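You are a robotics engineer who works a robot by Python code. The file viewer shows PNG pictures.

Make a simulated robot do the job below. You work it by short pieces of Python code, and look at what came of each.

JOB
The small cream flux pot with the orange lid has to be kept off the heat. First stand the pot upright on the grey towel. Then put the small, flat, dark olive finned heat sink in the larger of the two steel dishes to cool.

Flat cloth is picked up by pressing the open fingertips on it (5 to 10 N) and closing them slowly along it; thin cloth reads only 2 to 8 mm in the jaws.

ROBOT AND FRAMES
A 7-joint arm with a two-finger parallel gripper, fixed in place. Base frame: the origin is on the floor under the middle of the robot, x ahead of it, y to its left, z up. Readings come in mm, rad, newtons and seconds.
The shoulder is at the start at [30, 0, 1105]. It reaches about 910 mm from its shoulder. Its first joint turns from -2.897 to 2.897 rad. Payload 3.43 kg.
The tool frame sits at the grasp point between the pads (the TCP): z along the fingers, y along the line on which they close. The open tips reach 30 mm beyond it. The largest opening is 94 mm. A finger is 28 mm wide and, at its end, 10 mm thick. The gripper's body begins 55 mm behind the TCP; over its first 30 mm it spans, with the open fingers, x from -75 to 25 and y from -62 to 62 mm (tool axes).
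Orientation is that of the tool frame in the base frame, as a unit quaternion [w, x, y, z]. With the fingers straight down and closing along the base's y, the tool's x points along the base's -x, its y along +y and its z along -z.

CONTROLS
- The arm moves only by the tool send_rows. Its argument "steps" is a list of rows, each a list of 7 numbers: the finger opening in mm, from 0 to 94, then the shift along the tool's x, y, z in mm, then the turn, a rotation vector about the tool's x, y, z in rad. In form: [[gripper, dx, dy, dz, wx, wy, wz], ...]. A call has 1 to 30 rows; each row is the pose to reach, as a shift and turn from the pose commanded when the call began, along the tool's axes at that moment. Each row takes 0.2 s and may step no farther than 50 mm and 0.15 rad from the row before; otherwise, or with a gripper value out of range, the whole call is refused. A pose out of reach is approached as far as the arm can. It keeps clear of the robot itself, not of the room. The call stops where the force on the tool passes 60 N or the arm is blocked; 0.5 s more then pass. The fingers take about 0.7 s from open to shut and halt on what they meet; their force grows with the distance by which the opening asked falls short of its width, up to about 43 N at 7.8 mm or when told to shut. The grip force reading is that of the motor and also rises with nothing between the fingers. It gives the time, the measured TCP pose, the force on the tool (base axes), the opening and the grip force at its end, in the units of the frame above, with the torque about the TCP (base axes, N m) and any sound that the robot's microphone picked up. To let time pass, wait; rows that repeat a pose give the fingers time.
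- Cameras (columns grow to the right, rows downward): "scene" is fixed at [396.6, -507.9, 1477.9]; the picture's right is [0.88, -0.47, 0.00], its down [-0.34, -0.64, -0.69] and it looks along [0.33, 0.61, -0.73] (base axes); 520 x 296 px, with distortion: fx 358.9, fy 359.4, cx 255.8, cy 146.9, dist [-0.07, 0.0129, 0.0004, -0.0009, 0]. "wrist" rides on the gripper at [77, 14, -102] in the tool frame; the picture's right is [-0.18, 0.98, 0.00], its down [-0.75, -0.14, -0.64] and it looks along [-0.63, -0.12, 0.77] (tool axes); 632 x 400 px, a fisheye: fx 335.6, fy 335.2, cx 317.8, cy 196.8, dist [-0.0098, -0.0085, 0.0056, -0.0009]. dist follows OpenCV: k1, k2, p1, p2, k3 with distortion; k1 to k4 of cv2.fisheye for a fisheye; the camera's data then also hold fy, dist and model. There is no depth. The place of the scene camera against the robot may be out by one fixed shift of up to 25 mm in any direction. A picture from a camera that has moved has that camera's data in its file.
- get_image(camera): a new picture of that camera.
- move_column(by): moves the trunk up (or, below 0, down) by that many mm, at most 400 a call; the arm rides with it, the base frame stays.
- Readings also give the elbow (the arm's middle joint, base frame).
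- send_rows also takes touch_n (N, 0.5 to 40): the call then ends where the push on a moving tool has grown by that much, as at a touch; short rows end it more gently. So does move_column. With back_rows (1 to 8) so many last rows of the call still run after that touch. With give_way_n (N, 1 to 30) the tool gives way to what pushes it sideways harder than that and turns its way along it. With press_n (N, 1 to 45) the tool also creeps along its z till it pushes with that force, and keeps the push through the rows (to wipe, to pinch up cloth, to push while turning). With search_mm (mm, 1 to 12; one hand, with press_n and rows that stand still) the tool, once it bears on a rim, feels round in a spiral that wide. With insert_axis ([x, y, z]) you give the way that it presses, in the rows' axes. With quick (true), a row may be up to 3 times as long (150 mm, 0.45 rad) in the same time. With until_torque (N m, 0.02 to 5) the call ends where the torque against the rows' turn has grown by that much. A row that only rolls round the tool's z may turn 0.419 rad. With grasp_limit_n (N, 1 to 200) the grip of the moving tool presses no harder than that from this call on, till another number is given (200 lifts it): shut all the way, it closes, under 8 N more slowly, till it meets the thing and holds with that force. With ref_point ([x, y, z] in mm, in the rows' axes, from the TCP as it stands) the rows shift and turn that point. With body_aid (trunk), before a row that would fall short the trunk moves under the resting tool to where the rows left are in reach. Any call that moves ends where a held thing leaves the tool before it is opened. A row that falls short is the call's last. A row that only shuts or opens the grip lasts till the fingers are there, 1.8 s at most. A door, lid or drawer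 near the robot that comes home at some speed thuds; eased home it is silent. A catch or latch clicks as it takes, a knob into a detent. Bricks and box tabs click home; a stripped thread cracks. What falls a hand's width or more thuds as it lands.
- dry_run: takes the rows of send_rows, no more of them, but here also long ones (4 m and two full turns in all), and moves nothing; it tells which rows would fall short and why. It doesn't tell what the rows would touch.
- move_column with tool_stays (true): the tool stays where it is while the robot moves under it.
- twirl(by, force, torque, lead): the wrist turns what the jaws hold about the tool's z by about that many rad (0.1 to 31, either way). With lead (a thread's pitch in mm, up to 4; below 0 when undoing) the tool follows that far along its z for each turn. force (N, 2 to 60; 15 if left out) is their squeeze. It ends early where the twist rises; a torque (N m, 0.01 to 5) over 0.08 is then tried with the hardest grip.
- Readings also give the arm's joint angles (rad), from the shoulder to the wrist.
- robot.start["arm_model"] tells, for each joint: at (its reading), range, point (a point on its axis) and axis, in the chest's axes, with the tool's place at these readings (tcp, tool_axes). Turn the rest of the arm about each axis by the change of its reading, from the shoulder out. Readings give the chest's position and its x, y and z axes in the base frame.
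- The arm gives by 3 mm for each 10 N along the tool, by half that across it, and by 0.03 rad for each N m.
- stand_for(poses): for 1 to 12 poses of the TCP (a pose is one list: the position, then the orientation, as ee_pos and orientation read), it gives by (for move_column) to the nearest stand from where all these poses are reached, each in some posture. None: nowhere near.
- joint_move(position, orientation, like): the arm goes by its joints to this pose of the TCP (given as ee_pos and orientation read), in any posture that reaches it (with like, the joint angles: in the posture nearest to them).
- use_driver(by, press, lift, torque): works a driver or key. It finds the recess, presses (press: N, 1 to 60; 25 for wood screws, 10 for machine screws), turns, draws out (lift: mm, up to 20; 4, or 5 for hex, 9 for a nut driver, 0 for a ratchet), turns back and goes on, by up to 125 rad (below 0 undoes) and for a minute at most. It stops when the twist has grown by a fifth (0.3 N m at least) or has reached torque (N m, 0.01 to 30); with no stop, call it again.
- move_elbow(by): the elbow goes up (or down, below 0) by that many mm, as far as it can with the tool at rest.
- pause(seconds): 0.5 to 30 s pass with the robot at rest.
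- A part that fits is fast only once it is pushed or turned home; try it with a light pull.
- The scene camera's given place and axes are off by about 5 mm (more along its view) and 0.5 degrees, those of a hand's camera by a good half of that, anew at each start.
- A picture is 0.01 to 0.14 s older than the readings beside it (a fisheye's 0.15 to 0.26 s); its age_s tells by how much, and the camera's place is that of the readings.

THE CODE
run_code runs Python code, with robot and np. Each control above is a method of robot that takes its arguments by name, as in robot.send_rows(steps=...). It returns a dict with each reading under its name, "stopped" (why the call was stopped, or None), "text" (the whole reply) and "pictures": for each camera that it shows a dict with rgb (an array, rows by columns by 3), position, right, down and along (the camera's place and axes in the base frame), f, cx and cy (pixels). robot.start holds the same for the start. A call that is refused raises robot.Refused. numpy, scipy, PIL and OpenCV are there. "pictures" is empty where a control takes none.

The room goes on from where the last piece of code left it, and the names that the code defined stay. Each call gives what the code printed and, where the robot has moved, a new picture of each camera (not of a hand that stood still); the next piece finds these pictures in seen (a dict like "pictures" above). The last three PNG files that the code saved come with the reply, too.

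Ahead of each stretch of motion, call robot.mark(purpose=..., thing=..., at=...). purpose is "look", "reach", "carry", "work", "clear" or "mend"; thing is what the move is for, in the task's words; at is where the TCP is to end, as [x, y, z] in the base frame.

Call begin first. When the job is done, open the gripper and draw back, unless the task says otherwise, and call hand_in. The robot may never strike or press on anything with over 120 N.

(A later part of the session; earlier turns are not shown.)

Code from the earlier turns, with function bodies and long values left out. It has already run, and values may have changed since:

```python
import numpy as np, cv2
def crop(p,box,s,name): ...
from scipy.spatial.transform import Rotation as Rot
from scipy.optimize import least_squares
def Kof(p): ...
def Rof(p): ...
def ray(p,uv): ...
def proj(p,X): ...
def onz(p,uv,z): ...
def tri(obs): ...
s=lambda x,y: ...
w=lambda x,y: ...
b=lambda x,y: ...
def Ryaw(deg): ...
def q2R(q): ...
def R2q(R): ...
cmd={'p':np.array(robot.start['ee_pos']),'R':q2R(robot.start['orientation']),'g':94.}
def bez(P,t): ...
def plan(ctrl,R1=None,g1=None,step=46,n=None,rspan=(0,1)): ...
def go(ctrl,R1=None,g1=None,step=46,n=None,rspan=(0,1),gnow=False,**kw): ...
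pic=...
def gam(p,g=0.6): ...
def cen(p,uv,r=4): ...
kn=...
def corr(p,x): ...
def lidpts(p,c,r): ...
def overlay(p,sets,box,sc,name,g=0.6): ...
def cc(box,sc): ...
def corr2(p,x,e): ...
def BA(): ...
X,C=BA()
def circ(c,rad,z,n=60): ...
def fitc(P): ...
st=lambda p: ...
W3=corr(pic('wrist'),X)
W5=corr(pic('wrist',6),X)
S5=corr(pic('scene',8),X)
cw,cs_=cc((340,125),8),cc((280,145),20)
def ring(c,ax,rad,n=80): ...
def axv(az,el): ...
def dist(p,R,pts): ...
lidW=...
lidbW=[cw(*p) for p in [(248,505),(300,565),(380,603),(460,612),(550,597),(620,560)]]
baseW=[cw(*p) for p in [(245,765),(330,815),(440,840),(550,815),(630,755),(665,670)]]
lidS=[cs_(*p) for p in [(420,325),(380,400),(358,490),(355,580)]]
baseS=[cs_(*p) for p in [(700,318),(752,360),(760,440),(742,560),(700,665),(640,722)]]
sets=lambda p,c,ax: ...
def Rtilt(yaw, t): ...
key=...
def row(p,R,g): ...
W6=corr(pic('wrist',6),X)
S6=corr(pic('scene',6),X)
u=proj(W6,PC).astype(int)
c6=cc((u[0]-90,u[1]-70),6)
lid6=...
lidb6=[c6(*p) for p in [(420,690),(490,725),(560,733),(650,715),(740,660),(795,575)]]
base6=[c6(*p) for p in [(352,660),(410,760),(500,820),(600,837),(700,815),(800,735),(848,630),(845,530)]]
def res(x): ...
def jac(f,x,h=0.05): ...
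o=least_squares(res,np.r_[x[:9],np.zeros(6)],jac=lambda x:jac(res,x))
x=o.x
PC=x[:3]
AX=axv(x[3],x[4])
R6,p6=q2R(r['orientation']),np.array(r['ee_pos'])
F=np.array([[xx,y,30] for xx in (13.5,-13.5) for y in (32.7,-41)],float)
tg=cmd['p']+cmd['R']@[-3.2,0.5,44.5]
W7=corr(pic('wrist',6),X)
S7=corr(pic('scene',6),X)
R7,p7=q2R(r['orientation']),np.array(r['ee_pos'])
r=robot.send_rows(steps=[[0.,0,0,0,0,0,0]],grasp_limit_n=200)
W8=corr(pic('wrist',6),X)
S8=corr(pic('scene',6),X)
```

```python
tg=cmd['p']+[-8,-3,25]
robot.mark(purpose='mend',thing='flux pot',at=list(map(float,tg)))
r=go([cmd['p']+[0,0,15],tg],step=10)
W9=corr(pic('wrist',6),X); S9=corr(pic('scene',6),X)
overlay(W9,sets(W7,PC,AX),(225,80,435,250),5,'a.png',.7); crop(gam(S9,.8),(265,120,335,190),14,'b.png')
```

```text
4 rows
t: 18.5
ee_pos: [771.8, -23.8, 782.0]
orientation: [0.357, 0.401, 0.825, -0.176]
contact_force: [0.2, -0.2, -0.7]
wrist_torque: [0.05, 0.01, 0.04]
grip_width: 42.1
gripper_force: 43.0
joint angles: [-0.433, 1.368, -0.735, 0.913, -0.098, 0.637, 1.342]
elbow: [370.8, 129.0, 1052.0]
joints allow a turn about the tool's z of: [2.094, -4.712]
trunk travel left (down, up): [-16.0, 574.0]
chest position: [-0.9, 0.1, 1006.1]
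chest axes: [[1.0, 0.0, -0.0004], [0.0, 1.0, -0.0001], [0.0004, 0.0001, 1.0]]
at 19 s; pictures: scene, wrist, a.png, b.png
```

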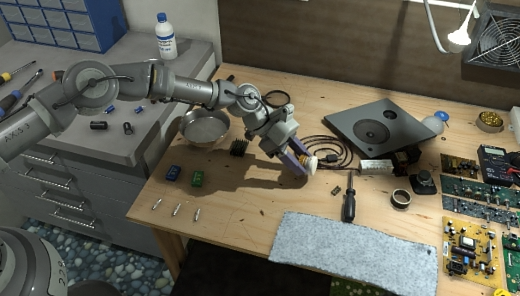

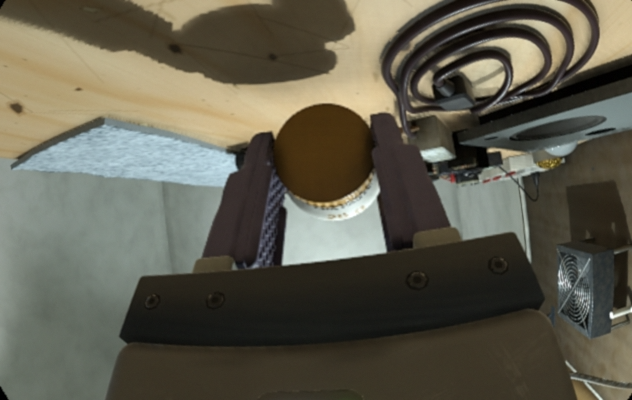

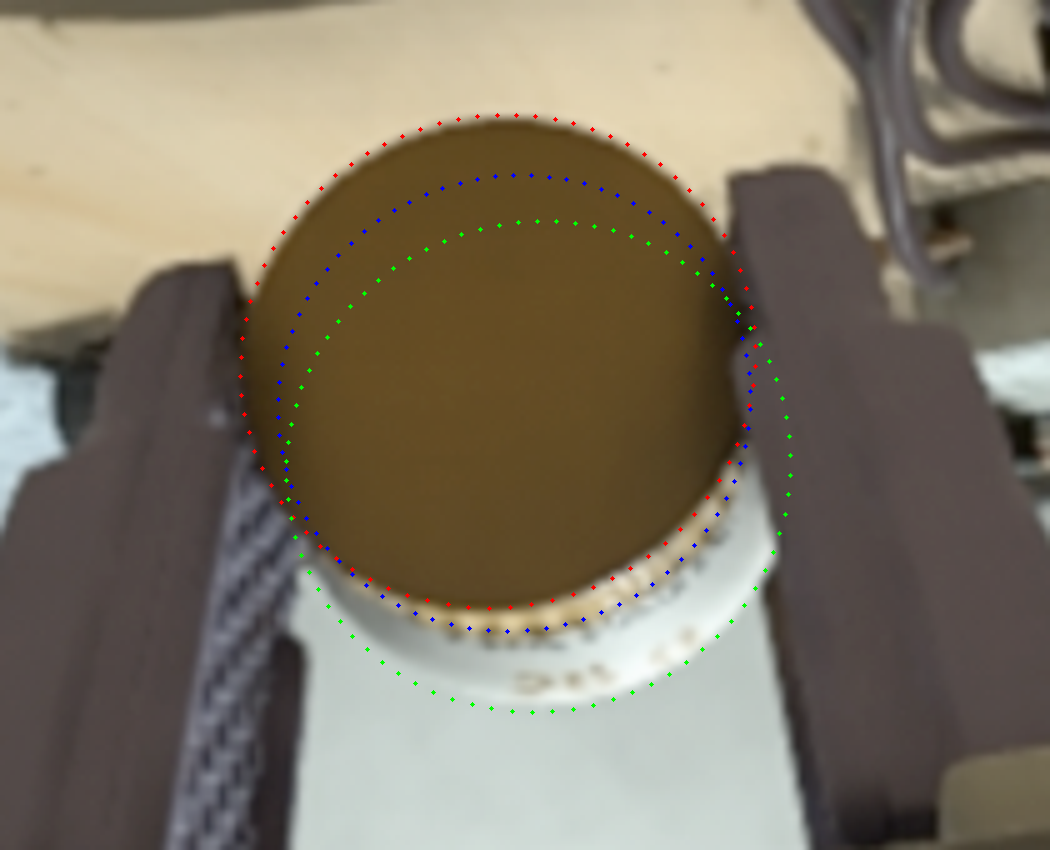

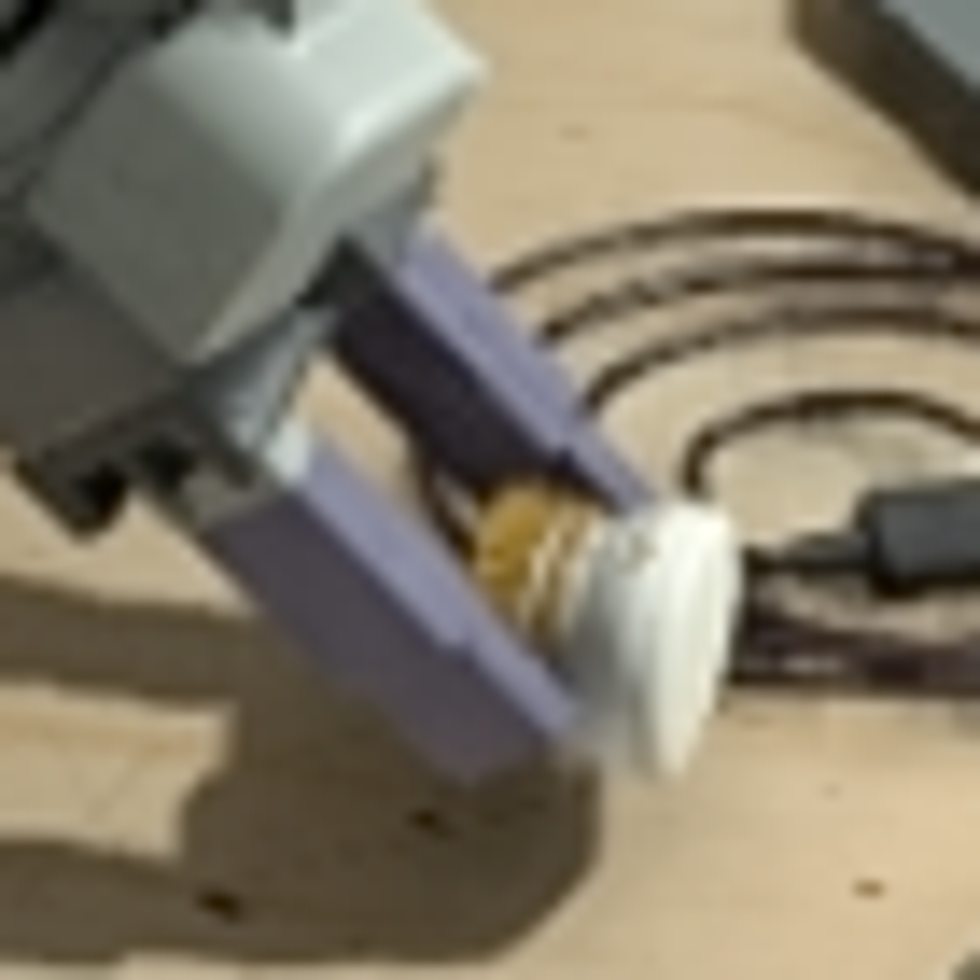

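```python
m=np.array([2.4,0.5,21.1]); at=np.array([.763,0,-.647]); zt=719.
Rp=Rtilt(-130,-49.7); print(Rp@at*100)
hov=np.array([695,-203,770])-Rp@m
ctrl=[[735,-60,800],[690,-160,802],hov+[0,0,18],hov]
rows,_=plan(ctrl,Rp,step=25)
pts=np.r_[key,ring(m-33*at,at,26.5,16)]
for r_ in rows:
    R=cmd['R']@Rot.from_rotvec(r_[4:]).as_matrix(); p=cmd['p']+cmd['R']@r_[1:4]; Z=(pts@R.T+p)[:,2]-zt
    print(p,'hand',Z[:len(key)].min().round(),'pot',Z[len(key):].min().round(),'wrist',p-205*R[:,2],np.linalg.norm(p-205*R[:,2]-[29,0,1006]).round())
d=robot.dry_run(steps=rows); print(d['text'])
```

```text
[  0.   0. 100.]
[770.  -26.5 785.1] hand 35.0 pot 27.0 wrist [679.4  89.2 928.1] 661.0
[764.7 -32.4 787.2] hand 35.0 pot 26.0 wrist [678.1  76.9 937.4] 657.0
[756.9 -42.3 789.8] hand 35.0 pot 25.0 wrist [676.1  55.6 950.8] 652.0
[748.9 -53.9 792.1] hand 35.0 pot 24.0 wrist [673.6  29.7 963.5] 647.0
[741.4 -65.9 793.9] hand 35.0 pot 22.0 wrist [670.7   1.9 974. ] 643.0
[734.3 -78.3 795.4] hand 36.0 pot 20.0 wrist [667.2 -27.4 982.3] 639.0
[727.7 -91.  796.6] hand 37.0 pot 19.0 wrist [662.9 -57.8 988.2] 637.0
[ 721.4 -103.8  797.5] hand 38.0 pot 18.0 wrist [657.8 -89.  991.8] 635.0
[ 715.5 -116.8  798.1] hand 39.0 pot 18.0 wrist [ 651.9 -120.6  992.9] 635.0
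[ 709.9 -130.   798.5] hand 39.0 pot 18.0 wrist [ 645.  -152.2  991.7] 635.0
[ 704.6 -143.3  798.6] hand 38.0 pot 19.0 wrist [ 637.3 -183.5  988. ] 636.0
[ 699.6 -156.7  798.4] hand 38.0 pot 20.0 wrist [ 628.8 -214.2  982. ] 637.0
[ 695.  -170.3  797.7] hand 39.0 pot 21.0 wrist [ 619.5 -243.9  973.5] 640.0
[ 690.8 -183.9  796.5] hand 39.0 pot 22.0 wrist [ 609.7 -272.4  962.7] 643.0
[ 687.1 -197.6  794.2] hand 40.0 pot 23.0 wrist [ 599.5 -299.2  949.2] 647.0
[ 684.4 -209.5  790.3] hand 38.0 pot 23.0 wrist [ 590.2 -321.5  933.8] 651.0
[ 683.4 -215.4  785. ] hand 35.0 pot 20.0 wrist [ 584.8 -333.1  920.9] 653.0
[ 683.3 -216.2  781.8] hand 33.0 pot 18.0 wrist [ 582.8 -336.   914.4] 654.0
every row is in reach
at 19 s; pictures: scene, wrist
```

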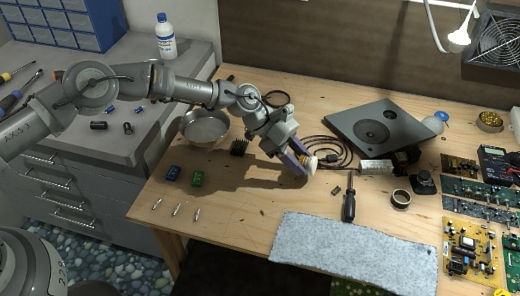

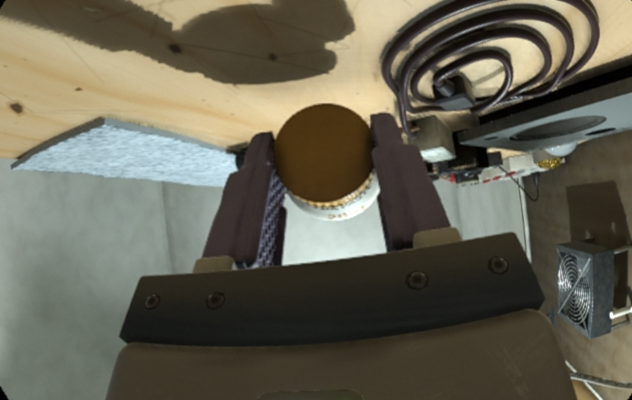

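```python
ctrl=[[738,-55,813],[690,-160,815],hov+[0,0,26],hov]
rows,_=plan(ctrl,Rp,step=25)
d=robot.dry_run(steps=rows); print(d['text'])
if 'every row' in d['text']:
    robot.mark(purpose='carry',thing='flux pot',at=list(map(float,hov-[0,0,14])))
    r=go(ctrl,Rp,step=25)
    W10=corr(pic('wrist',6),X); S10=corr(pic('scene',6),X)
    overlay(W10,sets(W7,PC,AX),(225,80,435,250),5,'a.png',.7); crop(gam(S10,.8),(240,160,400,296),6,'b.png')
```

```text
every row is in reach
18 rows
t: 22.7
ee_pos: [683.2, -216.2, 782.1]
orientation: [-0.174, 0.823, 0.382, 0.383]
contact_force: [0.4, 1.0, -0.8]
wrist_torque: [0.02, 0.03, 0.01]
grip_width: 42.2
gripper_force: 42.6
joint angles: [0.623, 1.243, 0.168, 0.99, 0.876, 0.993, 1.162]
elbow: [322.0, -204.3, 1088.4]
joints allow a turn about the tool's z of: [1.92, -4.887]
trunk travel left (down, up): [-16.0, 574.0]
chest position: [-1.0, -0.2, 1006.1]
chest axes: [[1.0, 0.0, -0.0003], [0.0, 1.0, 0.0002], [0.0003, -0.0002, 1.0]]
at 23 s; pictures: scene, wrist, a.png, b.png
```

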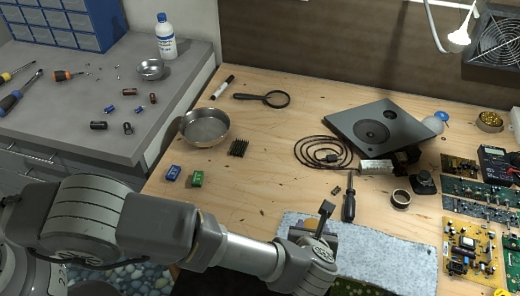

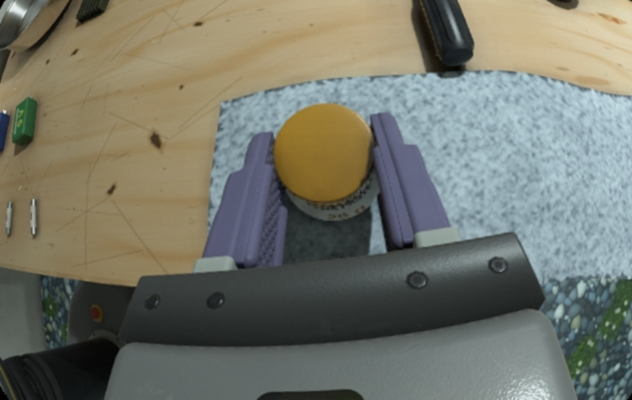

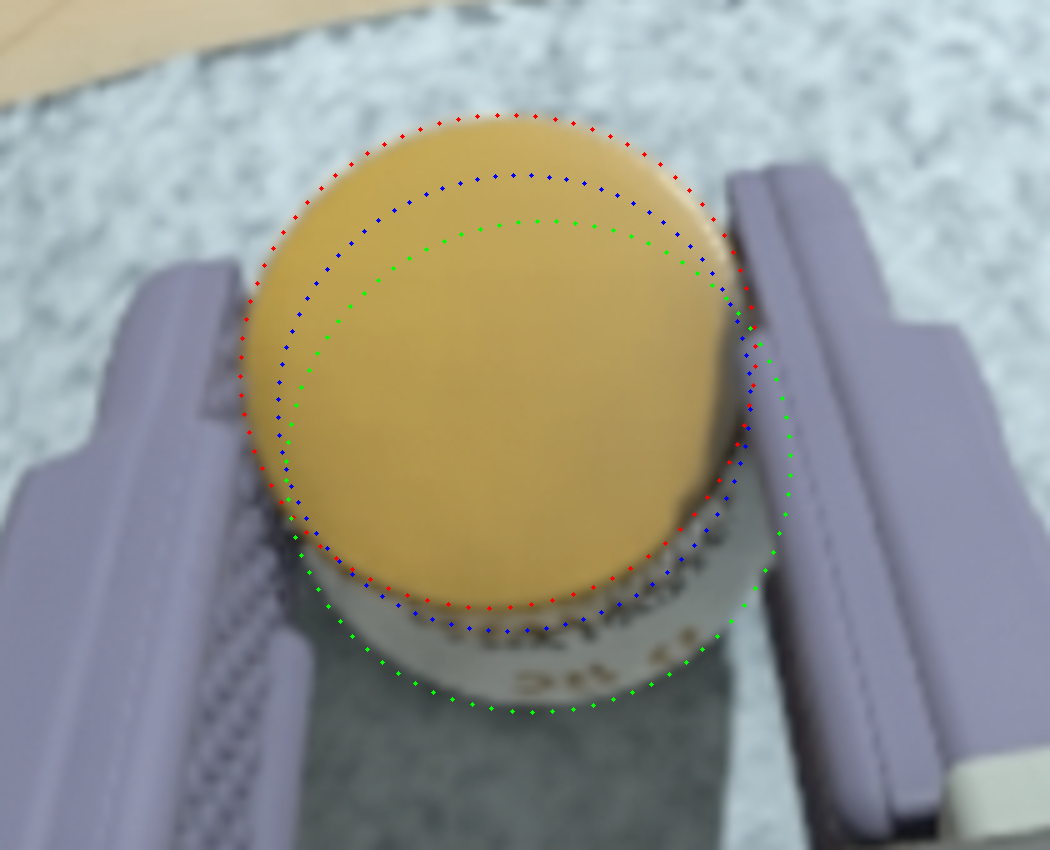

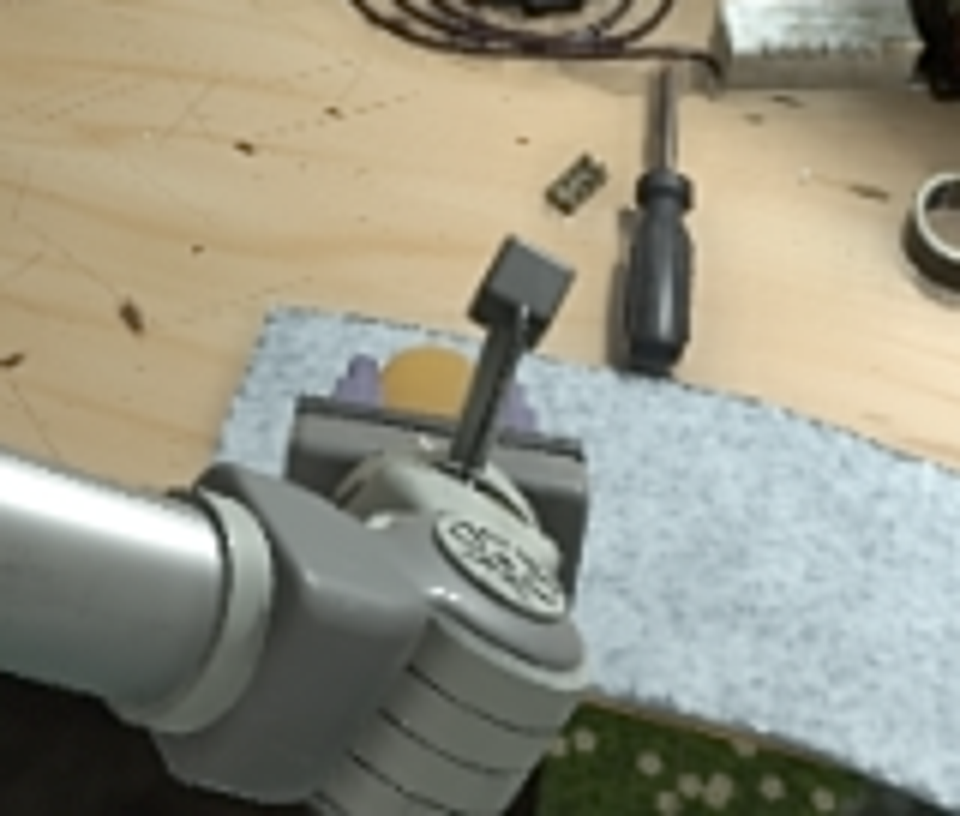

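```python
def lower(dz,step=2.5,touch=3):
    n=int(np.ceil(dz/step)); rows=[[cmd['g']]+list(map(float,cmd['R'].T@[0,0,-dz*(i+1)/n]))+[0,0,0] for i in range(n)]
    r=robot.send_rows(steps=rows,touch_n=touch); print(r['text'])
    if r['stopped']: cmd['p']=np.array(r['ee_pos']); cmd['R']=q2R(r['orientation'])
    else: cmd['p']=cmd['p']-[0,0,dz]
    return r
r=lower(21,2.2,3)
W11=corr(pic('wrist',6),X)
overlay(W11,sets(W7,PC,AX),(225,80,435,250),5,'a.png',.7)
```

```text
t: 24.9
ee_pos: [683.3, -214.5, 771.5]
orientation: [-0.174, 0.823, 0.382, 0.383]
contact_force: [0.1, 0.3, 1.1]
wrist_torque: [0.03, 0.01, 0.01]
grip_width: 42.2
gripper_force: 42.6
joint angles: [0.623, 1.267, 0.169, 0.977, 0.876, 0.986, 1.15]
elbow: [325.2, -203.4, 1080.7]
joints allow a turn about the tool's z of: [1.92, -4.887]
trunk travel left (down, up): [-16.0, 574.0]
chest position: [-1.1, -0.1, 1006.0]
chest axes: [[1.0, 0.0, -0.0002], [0.0, 1.0, 0.0001], [0.0002, -0.0001, 1.0]]
stopped in row 9: the force on the tool changed by as much as was asked; the commanded pose now lies on the row's line, as far along as the tool got
at 25 s; pictures: scene, wrist, a.png
```

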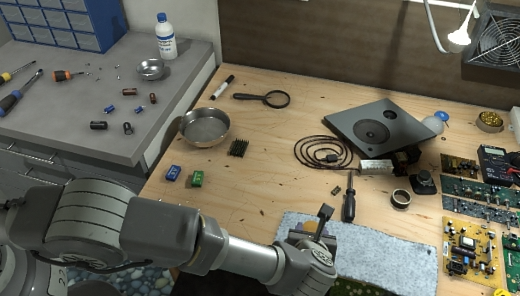

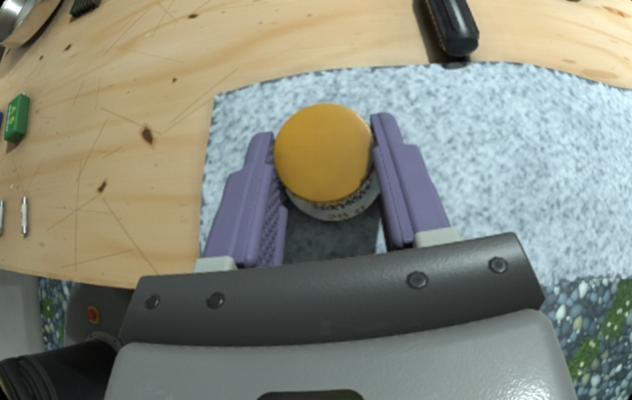

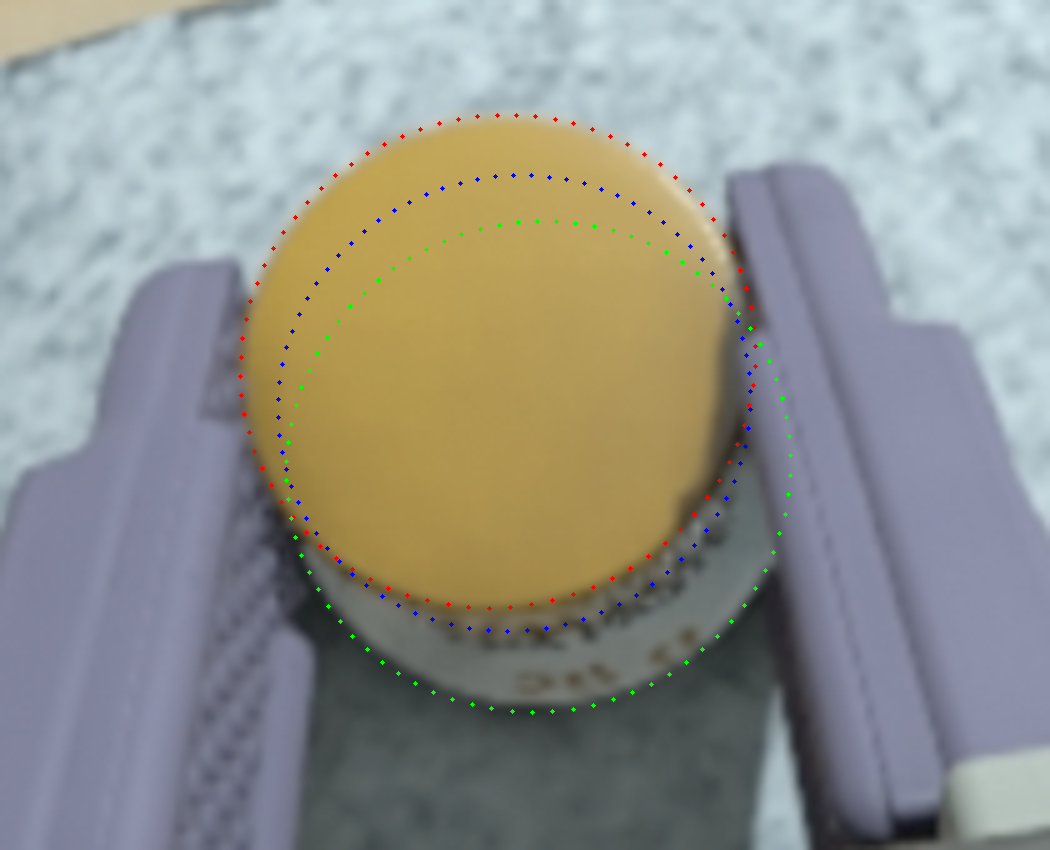

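```python
tg=cmd['p']+[-6,-7,50]
robot.mark(purpose='clear',thing='flux pot',at=list(map(float,tg)))
cmd['g']=64.
rows,new=plan([tg],step=22)
r=robot.send_rows(steps=[[64.,0,0,0,0,0,0]]+rows); print(r['text']); cmd.update(new)
W12=corr(pic('wrist',6),X); S12=corr(pic('scene',8),X)
crop(W12,(0,0,632,400),2,'a.png')
cd=cc((170,100),11)
rimS=[cd(*p) for p in [(105,290),(150,170),(280,98),(420,78),(560,110),(655,220),(645,320),(570,405),(440,460),(300,470),(170,410)]]
for z in (745,750,755):
    print(z,fitc(onz(S5,rimS,z)),fitc(onz(W3,[(197,2),(240,37),(290,55),(345,61),(400,56),(450,39),(497,3)],z)))
```

```text
t: 26.7
ee_pos: [677.2, -222.8, 819.1]
orientation: [-0.175, 0.823, 0.383, 0.381]
contact_force: [-0.2, 0.2, -0.2]
wrist_torque: [0.0, 0.0, -0.01]
grip_width: 64.2
gripper_force: 0.1
joint angles: [0.637, 1.166, 0.162, 1.03, 0.867, 1.023, 1.189]
elbow: [312.1, -200.6, 1115.3]
joints allow a turn about the tool's z of: [1.92, -4.887]
trunk travel left (down, up): [-16.0, 574.0]
chest position: [-1.0, -0.1, 1006.1]
chest axes: [[1.0, 0.0, -0.0003], [0.0, 1.0, 0.0001], [0.0003, -0.0001, 1.0]]
745 (array([625.2, 248.1]), np.float64(75.93832706312162)) (array([623.2, 234.8]), np.float64(81.20459306299426))
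750 (array([623.5, 242.9]), np.float64(75.41478964507262)) (array([623.6, 233.5]), np.float64(78.364690158716))
755 (array([621.9, 237.7]), np.float64(74.8912522270227)) (array([624. , 232.1]), np.float64(75.5247872544381))
at 27 s; pictures: scene, wrist, a.png
```

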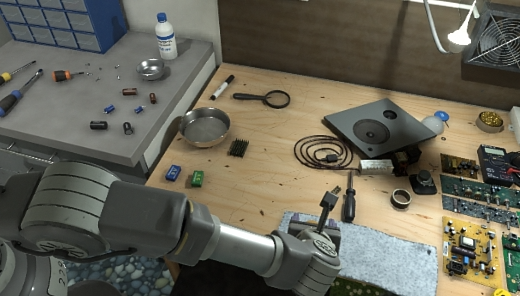

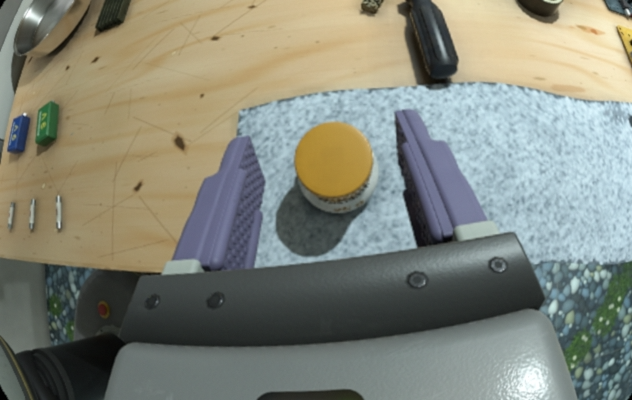

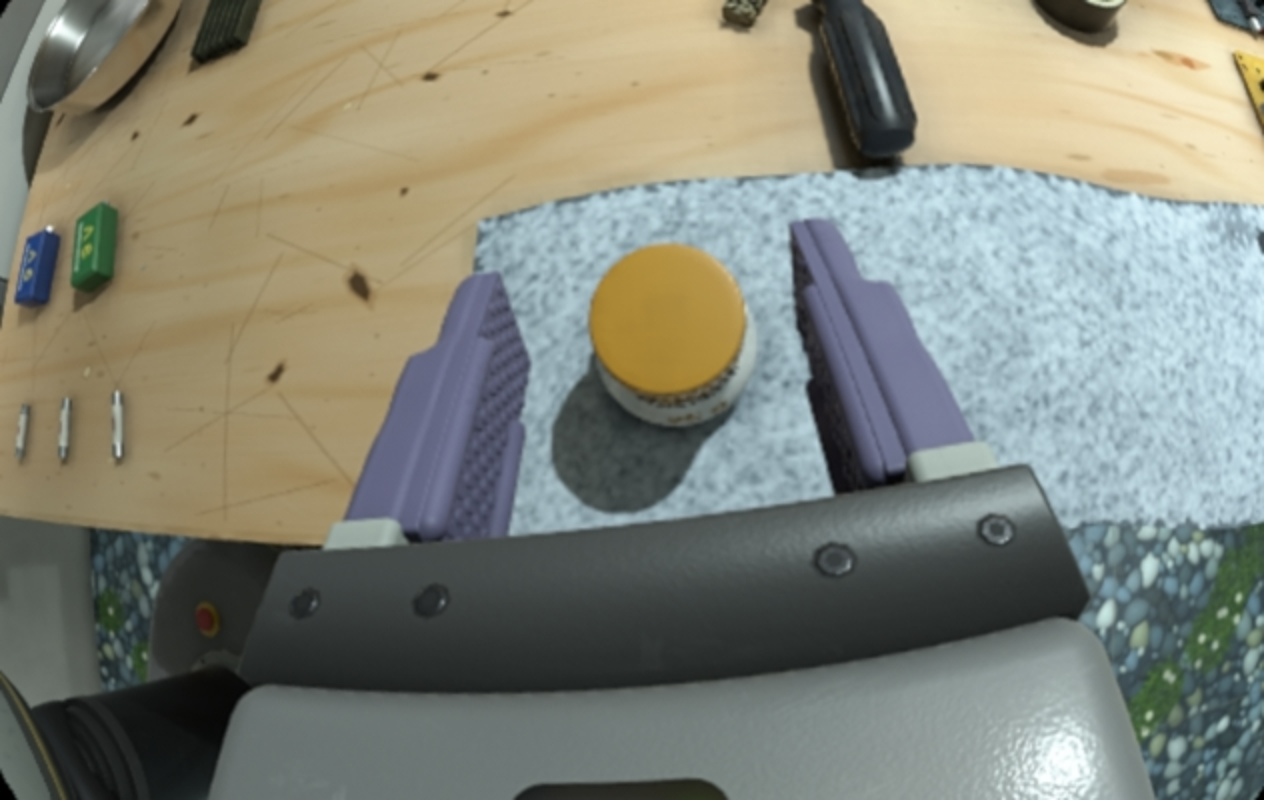

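```python
ctrl=[[672,-205,865],[675,60,880],[681.5,131,860],[681.5,131,800]]
rows,_=plan(ctrl,Ryaw(-45),78,step=42)
for r_ in rows:
    R=cmd['R']@Rot.from_rotvec(r_[4:]).as_matrix(); p=cmd['p']+cmd['R']@r_[1:4]; Z=(key@R.T+p)[:,2]
    print(p,Z.min().round(),end=' | ')
d=robot.dry_run(steps=rows); print(d['text'])
if 'every row' in d['text']:
    robot.mark(purpose='reach',thing='heat sink',at=[681.5,131,751])
    r=go(ctrl,Ryaw(-45),78,step=42)
    W13=corr(pic('wrist',6),X); S13=corr(pic('scene',8),X)
    crop(gam(W13),(235,50,405,190),6,'a.png'); crop(S13,(250,170,400,296),6,'b.png')
```

```text
[ 676.6 -217.4  827.5] 797.0 | [ 675.7 -202.3  836.9] 805.0 | [ 675.  -175.5  846. ] 812.0 | [ 674.8 -144.7  852.6] 817.0 | [ 674.8 -113.6  857.3] 820.0 | [675.1 -82.2 860.4] 822.0 | [675.5 -50.8 862.3] 824.0 | [676.  -19.3 862.9] 824.0 | [676.8  12.2 862. ] 824.0 | [677.6  43.6 859.2] 822.0 | [678.7  74.5 853.6] 818.0 | [679.9 104.  842.8] 809.0 | [681.1 124.9 824.1] 792.0 | [681.5 130.6 807.3] 777.0 | [681.5 131.  800. ] 770.0 | every row is in reach
15 rows
t: 30.3
ee_pos: [678.8, 129.8, 798.2]
orientation: [-0.003, 0.379, 0.925, -0.002]
contact_force: [0.7, -1.1, -0.2]
wrist_torque: [0.03, 0.03, 0.0]
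grip_width: 76.2
gripper_force: 0.2
joint angles: [-0.22, 1.143, -0.058, 0.901, 0.059, 1.107, 0.948]
elbow: [366.6, 74.2, 1123.1]
joints allow a turn about the tool's z of: [2.269, -4.363]
trunk travel left (down, up): [-16.0, 574.0]
chest position: [-1.0, 0.0, 1006.1]
chest axes: [[1.0, 0.0, -0.0003], [0.0, 1.0, 0.0], [0.0003, 0.0, 1.0]]
at 30 s; pictures: scene, wrist, a.png, b.png
```

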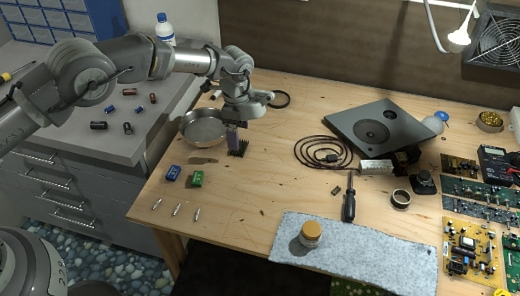

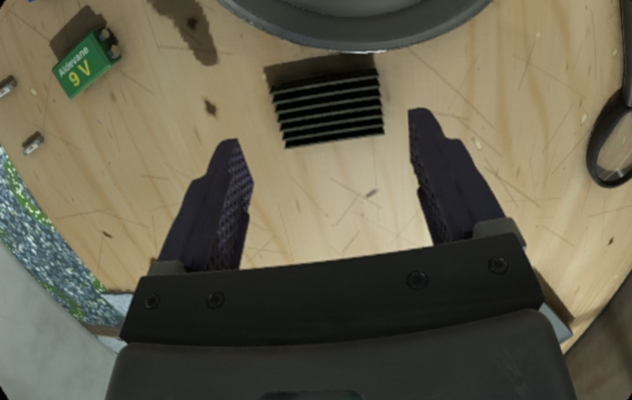

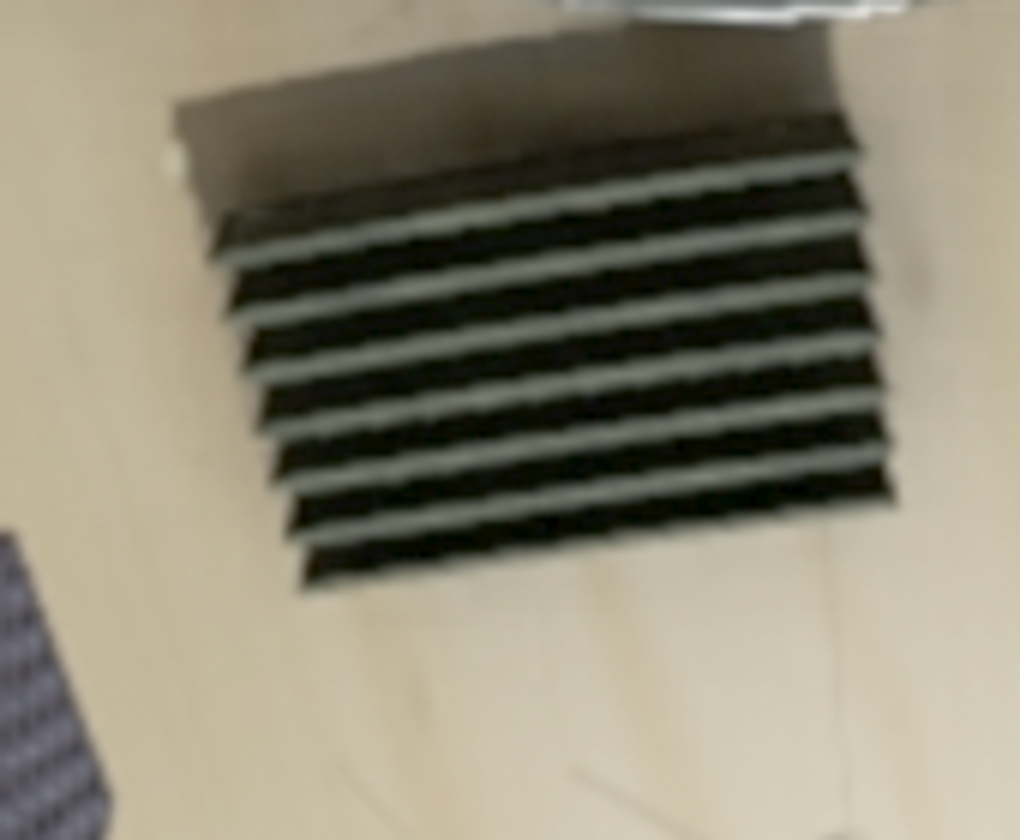

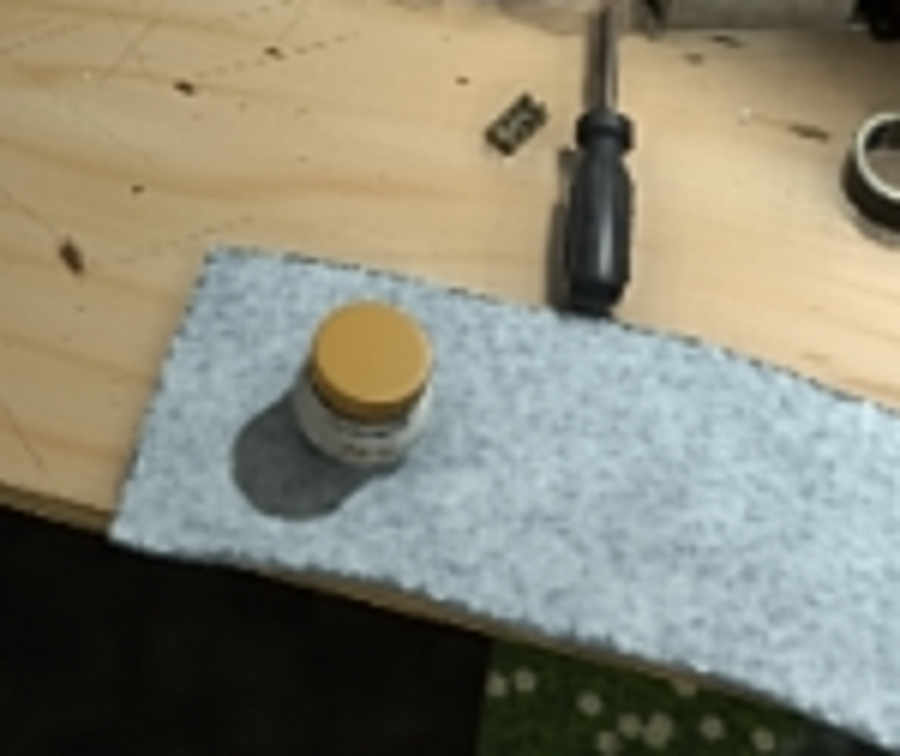

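```python
c13=cc((235,50),6)
top=[c13(208,262),c13(863,153),c13(899,507),c13(298,597)]
bot=[c13(224,213),c13(840,112)]
for z in (729,731,733,735):
    P=onz(W13,top,z); e=(P[1]-P[0]+P[2]-P[3])/2
    print(z,P.mean(0),np.linalg.norm(e).round(1),np.linalg.norm(P[3]-P[0]).round(1),np.degrees(np.arctan2(e[1],e[0])).round(1),P[:2,:2].ravel())
for z in (717,719): print(z,onz(W13,bot,z)[:,:2].ravel())
print(tri([(W13,top[2]),(S5,cd(868,445))]),tri([(W13,top[1]),(S5,cd(730,415))]))
print('knotA',tri([(W13,cen(W13,(210,108),9)),(C['S'],kn['A']['S']),(W12,cen(W12,w(191,120),6))]))
print(cmd['p'],r['ee_pos'])
```

```text
729 [682.3 131.5 729. ] 59.5 36.6 45.2 [648.6 123.4 690.3 165.6]
731 [681.7 132.2 731. ] 58.8 36.2 45.2 [648.4 124.3 689.6 165.9]
733 [681.2 133.  733. ] 58.1 35.7 45.2 [648.2 125.1 688.9 166.3]
735 [680.6 133.8 735. ] 57.4 35.3 45.2 [648.  126.  688.2 166.6]
717 [648.3 123.6 690.  165.4]
719 [648.1 124.4 689.4 165.7]
(array([715.8, 139.5, 728.5]), [0.6062259482454552, 0.6062259482455276]) (array([689. , 165.8, 729.6]), [0.9918185646752404, 0.9918185646754487])
knotA (array([622.3,  91. , 717.5]), [1.0144945615422734, 0.8494036248382045, 0.45573721699296504])
[681.5 131.  800. ] [678.8, 129.8, 798.2]
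at 30 s; pictures: none, as the robot has not moved
```

```python
cmd['p']=np.array([679.0,129.8,798.3])
tg=[682,131.9,750.2]
robot.mark(purpose='reach',thing='heat sink',at=tg)
r=go([[682,131.9,775],tg],step=17)
W14=corr(pic('wrist',4),X)
SK=onz(W13,top,730.5)
overlay(W14,[(proj(W14,SK),(255,0,0))],(200,80,460,240),4,'a.png')
R_,p_=q2R(r['orientation']),np.array(r['ee_pos']); off=R_.T@(SK.mean(0)-p_); print(off)
if not r['stopped'] and abs(r['contact_force'][2])<3 and abs(off[1])<2.5 and abs(off[0])<4:
    r=robot.send_rows(steps=[[0.,0,0,0,0,0,0]]); print(r['text']); cmd['g']=0.
    W15=corr(pic('wrist',4),X); crop(gam(W15),(200,80,460,240),4,'b.png')
```

```text
6 rows
t: 31.9
ee_pos: [682.8, 130.8, 751.0]
orientation: [-0.003, 0.379, 0.925, -0.002]
contact_force: [0.1, 0.0, -0.1]
wrist_torque: [0.01, -0.03, 0.01]
grip_width: 76.2
gripper_force: 0.1
joint angles: [-0.22, 1.237, -0.056, 0.852, 0.065, 1.061, 0.949]
elbow: [375.7, 78.4, 1089.9]
joints allow a turn about the tool's z of: [2.269, -4.363]
trunk travel left (down, up): [-16.0, 574.0]
chest position: [-1.0, 0.1, 1006.1]
chest axes: [[1.0, 0.0, -0.0003], [0.0, 1.0, -0.0001], [0.0003, 0.0001, 1.0]]
[ 1.4  0.4 20.5]
t: 33.3
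ee_pos: [682.5, 130.6, 750.6]
orientation: [-0.003, 0.381, 0.925, -0.001]
contact_force: [0.0, 0.7, 1.4]
mean force: [0.1, 0.02, 0.67]
wrist_torque: [-0.01, 0.0, -0.01]
grip_width: 59.6
gripper_force: 43.2
joint angles: [-0.22, 1.237, -0.058, 0.853, 0.065, 1.059, 0.949]
elbow: [375.7, 78.4, 1089.9]
joints allow a turn about the tool's z of: [2.269, -4.363]
trunk travel left (down, up): [-16.0, 574.0]
chest position: [-1.0, 0.1, 1006.1]
chest axes: [[1.0, 0.0, -0.0003], [0.0, 1.0, -0.0001], [0.0003, 0.0001, 1.0]]
at 33 s; pictures: scene, wrist, a.png, b.png
```

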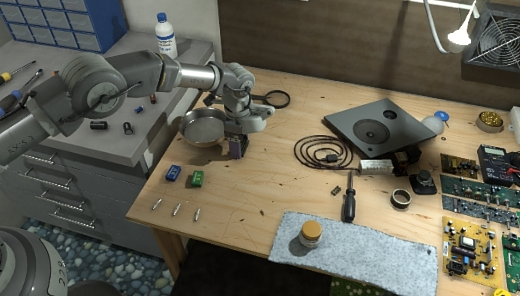

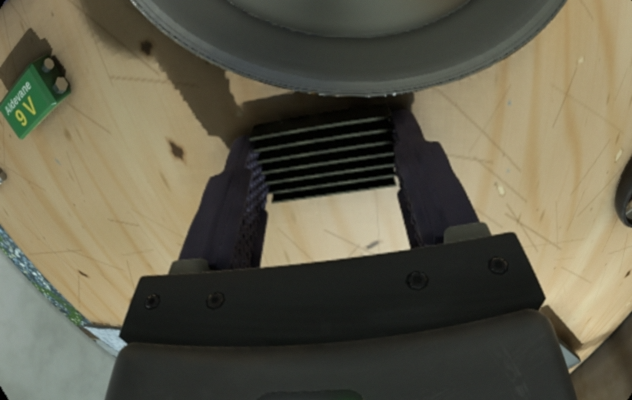

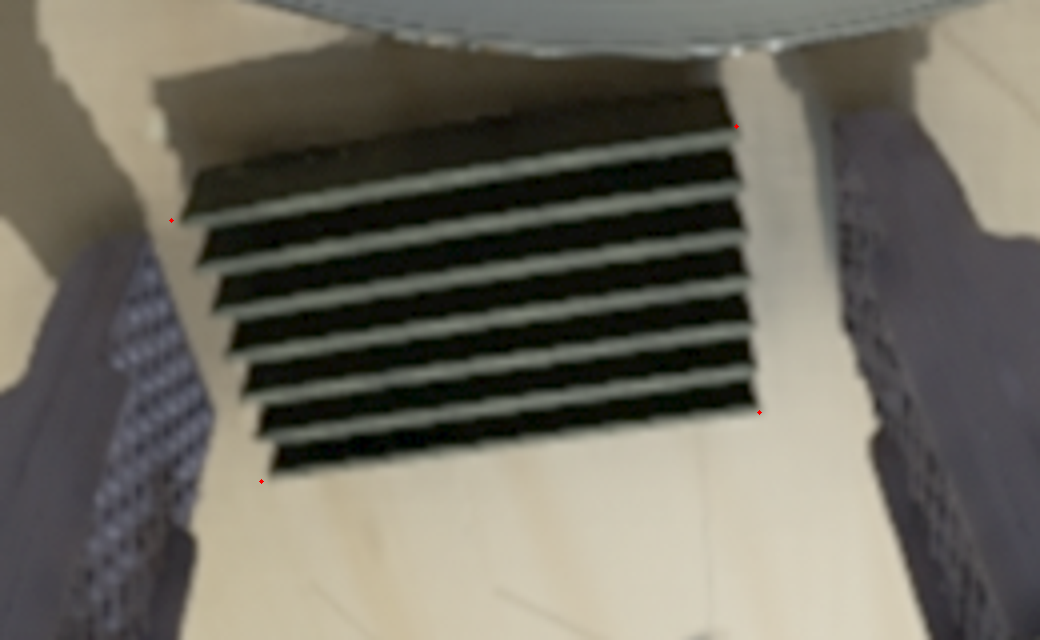

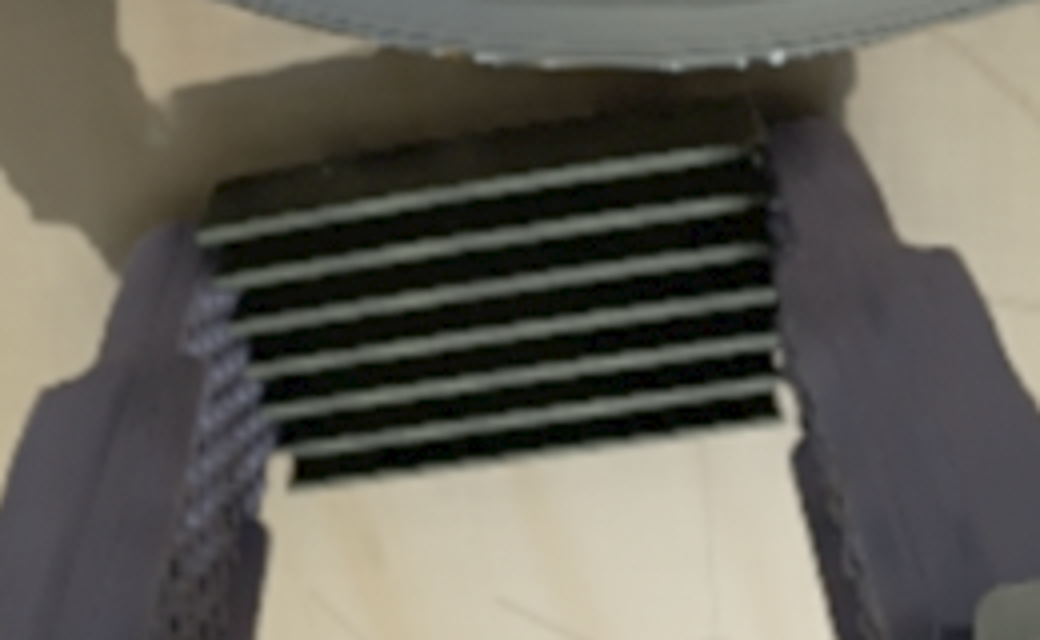

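```python
print('small dish width',np.linalg.norm(np.diff(onz(C['S'],[s(409,205),s(495,200)],810),axis=0)))
A=[682,131.9];B=[623,232.5]
ctrl=[A+[815],A+[835],B+[835],B+[815],B+[768]]
rows,_=plan(ctrl,step=23)
for r_ in rows: print(cmd['p']+cmd['R']@r_[1:4],end=' ')
d=robot.dry_run(steps=rows); print(d['text'])
if 'every row' in d['text']:
    robot.mark(purpose='carry',thing='heat sink',at=B+[753])
    r=go(ctrl,step=23)
    W16=corr(pic('wrist',4),X); crop(gam(W16),(200,80,460,240),4,'a.png')
    S16=corr(pic('scene',4),X); crop(gam(S16,.8),(160,70,270,170),9,'b.png')
```

```text
small dish width 92.2177825230193
[682.  131.9 755.3] [681.9 132.1 767.6] [680.7 134.1 787.1] [675.9 142.2 806.5] [666.9 157.6 818.6] [656.2 175.9 823.5] [645.2 194.7 823.3] [634.6 212.8 817.7] [626.2 227.1 804. ] [623.3 232.  785.4] [623.  232.5 773.1] [623.  232.5 768. ] every row is in reach
12 rows
t: 36.3
ee_pos: [621.7, 230.9, 769.6]
orientation: [-0.004, 0.38, 0.925, -0.001]
contact_force: [-0.1, -0.2, 0.2]
wrist_torque: [-0.03, -0.01, -0.02]
grip_width: 59.6
gripper_force: 43.5
joint angles: [-0.403, 1.101, -0.063, 1.086, 0.072, 0.963, 1.112]
elbow: [346.0, 131.8, 1137.3]
joints allow a turn about the tool's z of: [2.269, -4.538]
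trunk travel left (down, up): [-16.0, 574.0]
chest position: [-1.0, 0.1, 1006.1]
chest axes: [[1.0, 0.0, -0.0003], [0.0, 1.0, -0.0001], [0.0003, 0.0001, 1.0]]
at 36 s; pictures: scene, wrist, a.png, b.png
```

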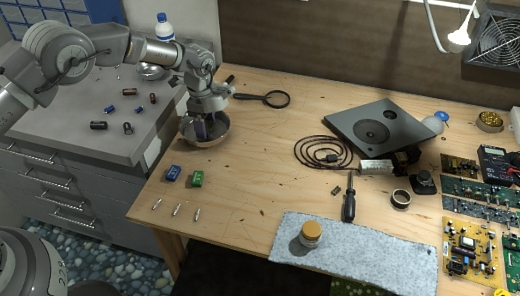

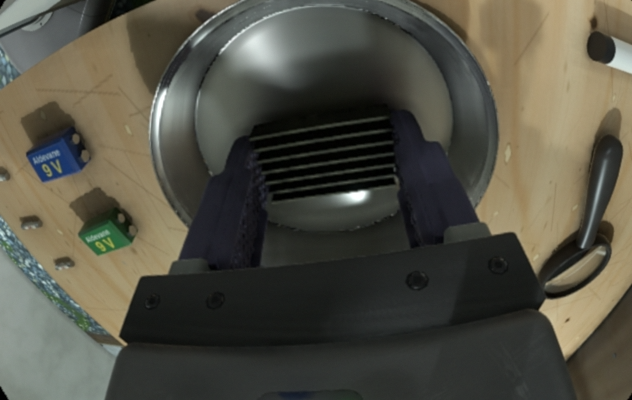

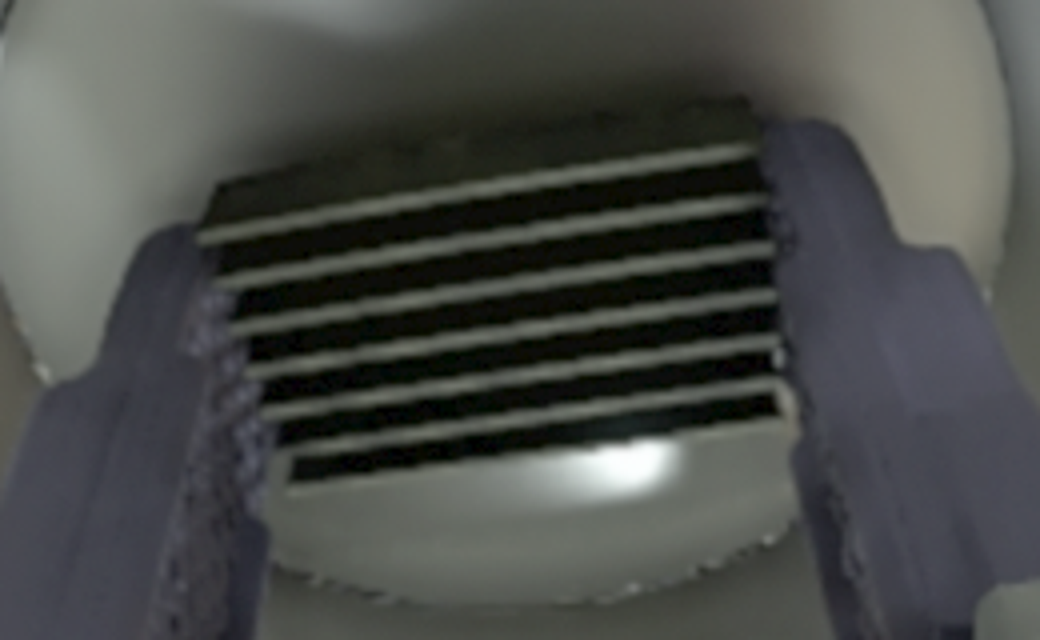

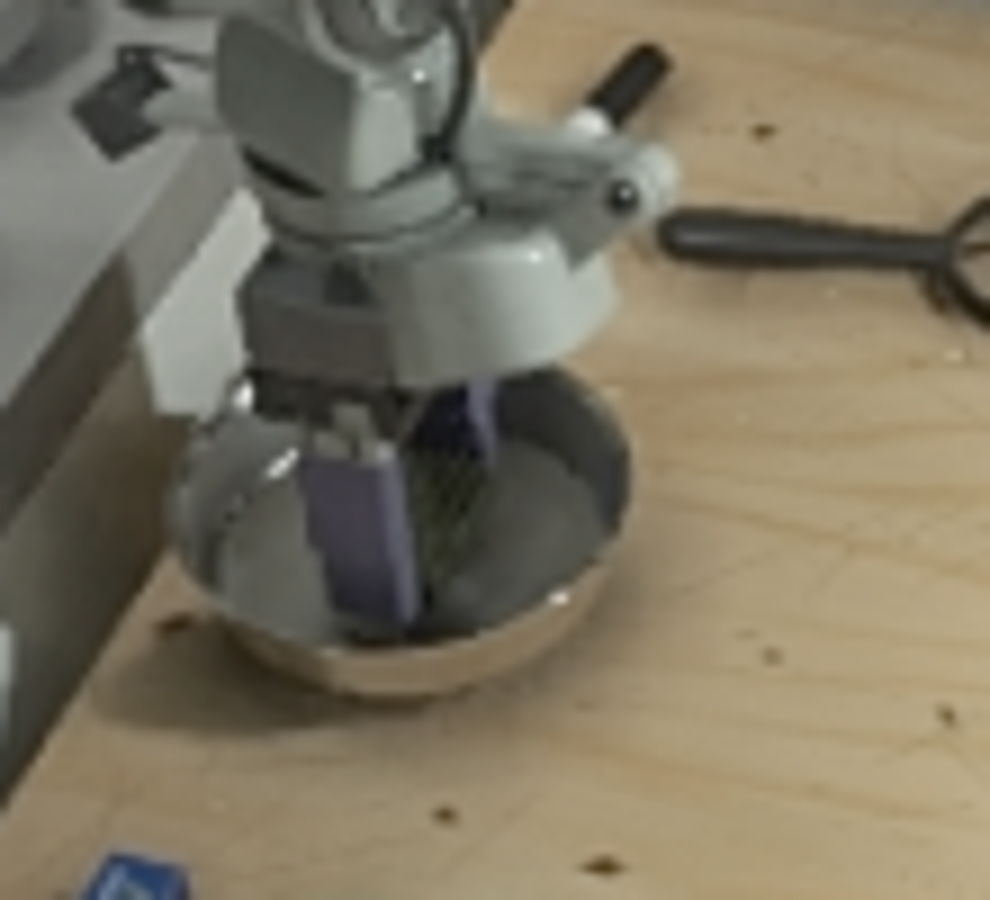

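```python
r=lower(24,2.2,3)
W17=corr(pic('wrist',4),X); crop(gam(W17),(130,0,520,280),3,'a.png')
```

```text
t: 37.7
ee_pos: [623.0, 231.4, 763.7]
orientation: [-0.004, 0.381, 0.925, -0.002]
contact_force: [-0.6, 0.1, 0.4]
wrist_torque: [0.0, 0.01, -0.01]
grip_width: 59.6
gripper_force: 43.1
joint angles: [-0.403, 1.112, -0.063, 1.079, 0.073, 0.962, 1.112]
elbow: [345.5, 131.7, 1135.2]
joints allow a turn about the tool's z of: [2.269, -4.538]
trunk travel left (down, up): [-16.0, 574.0]
chest position: [-0.9, 0.1, 1006.0]
chest axes: [[1.0, 0.0, -0.0004], [0.0, 1.0, -0.0001], [0.0004, 0.0001, 1.0]]
stopped in row 5: the force on the tool changed by as much as was asked; the commanded pose now lies on the row's line, as far along as the tool got
at 38 s; pictures: scene, wrist, a.png
```

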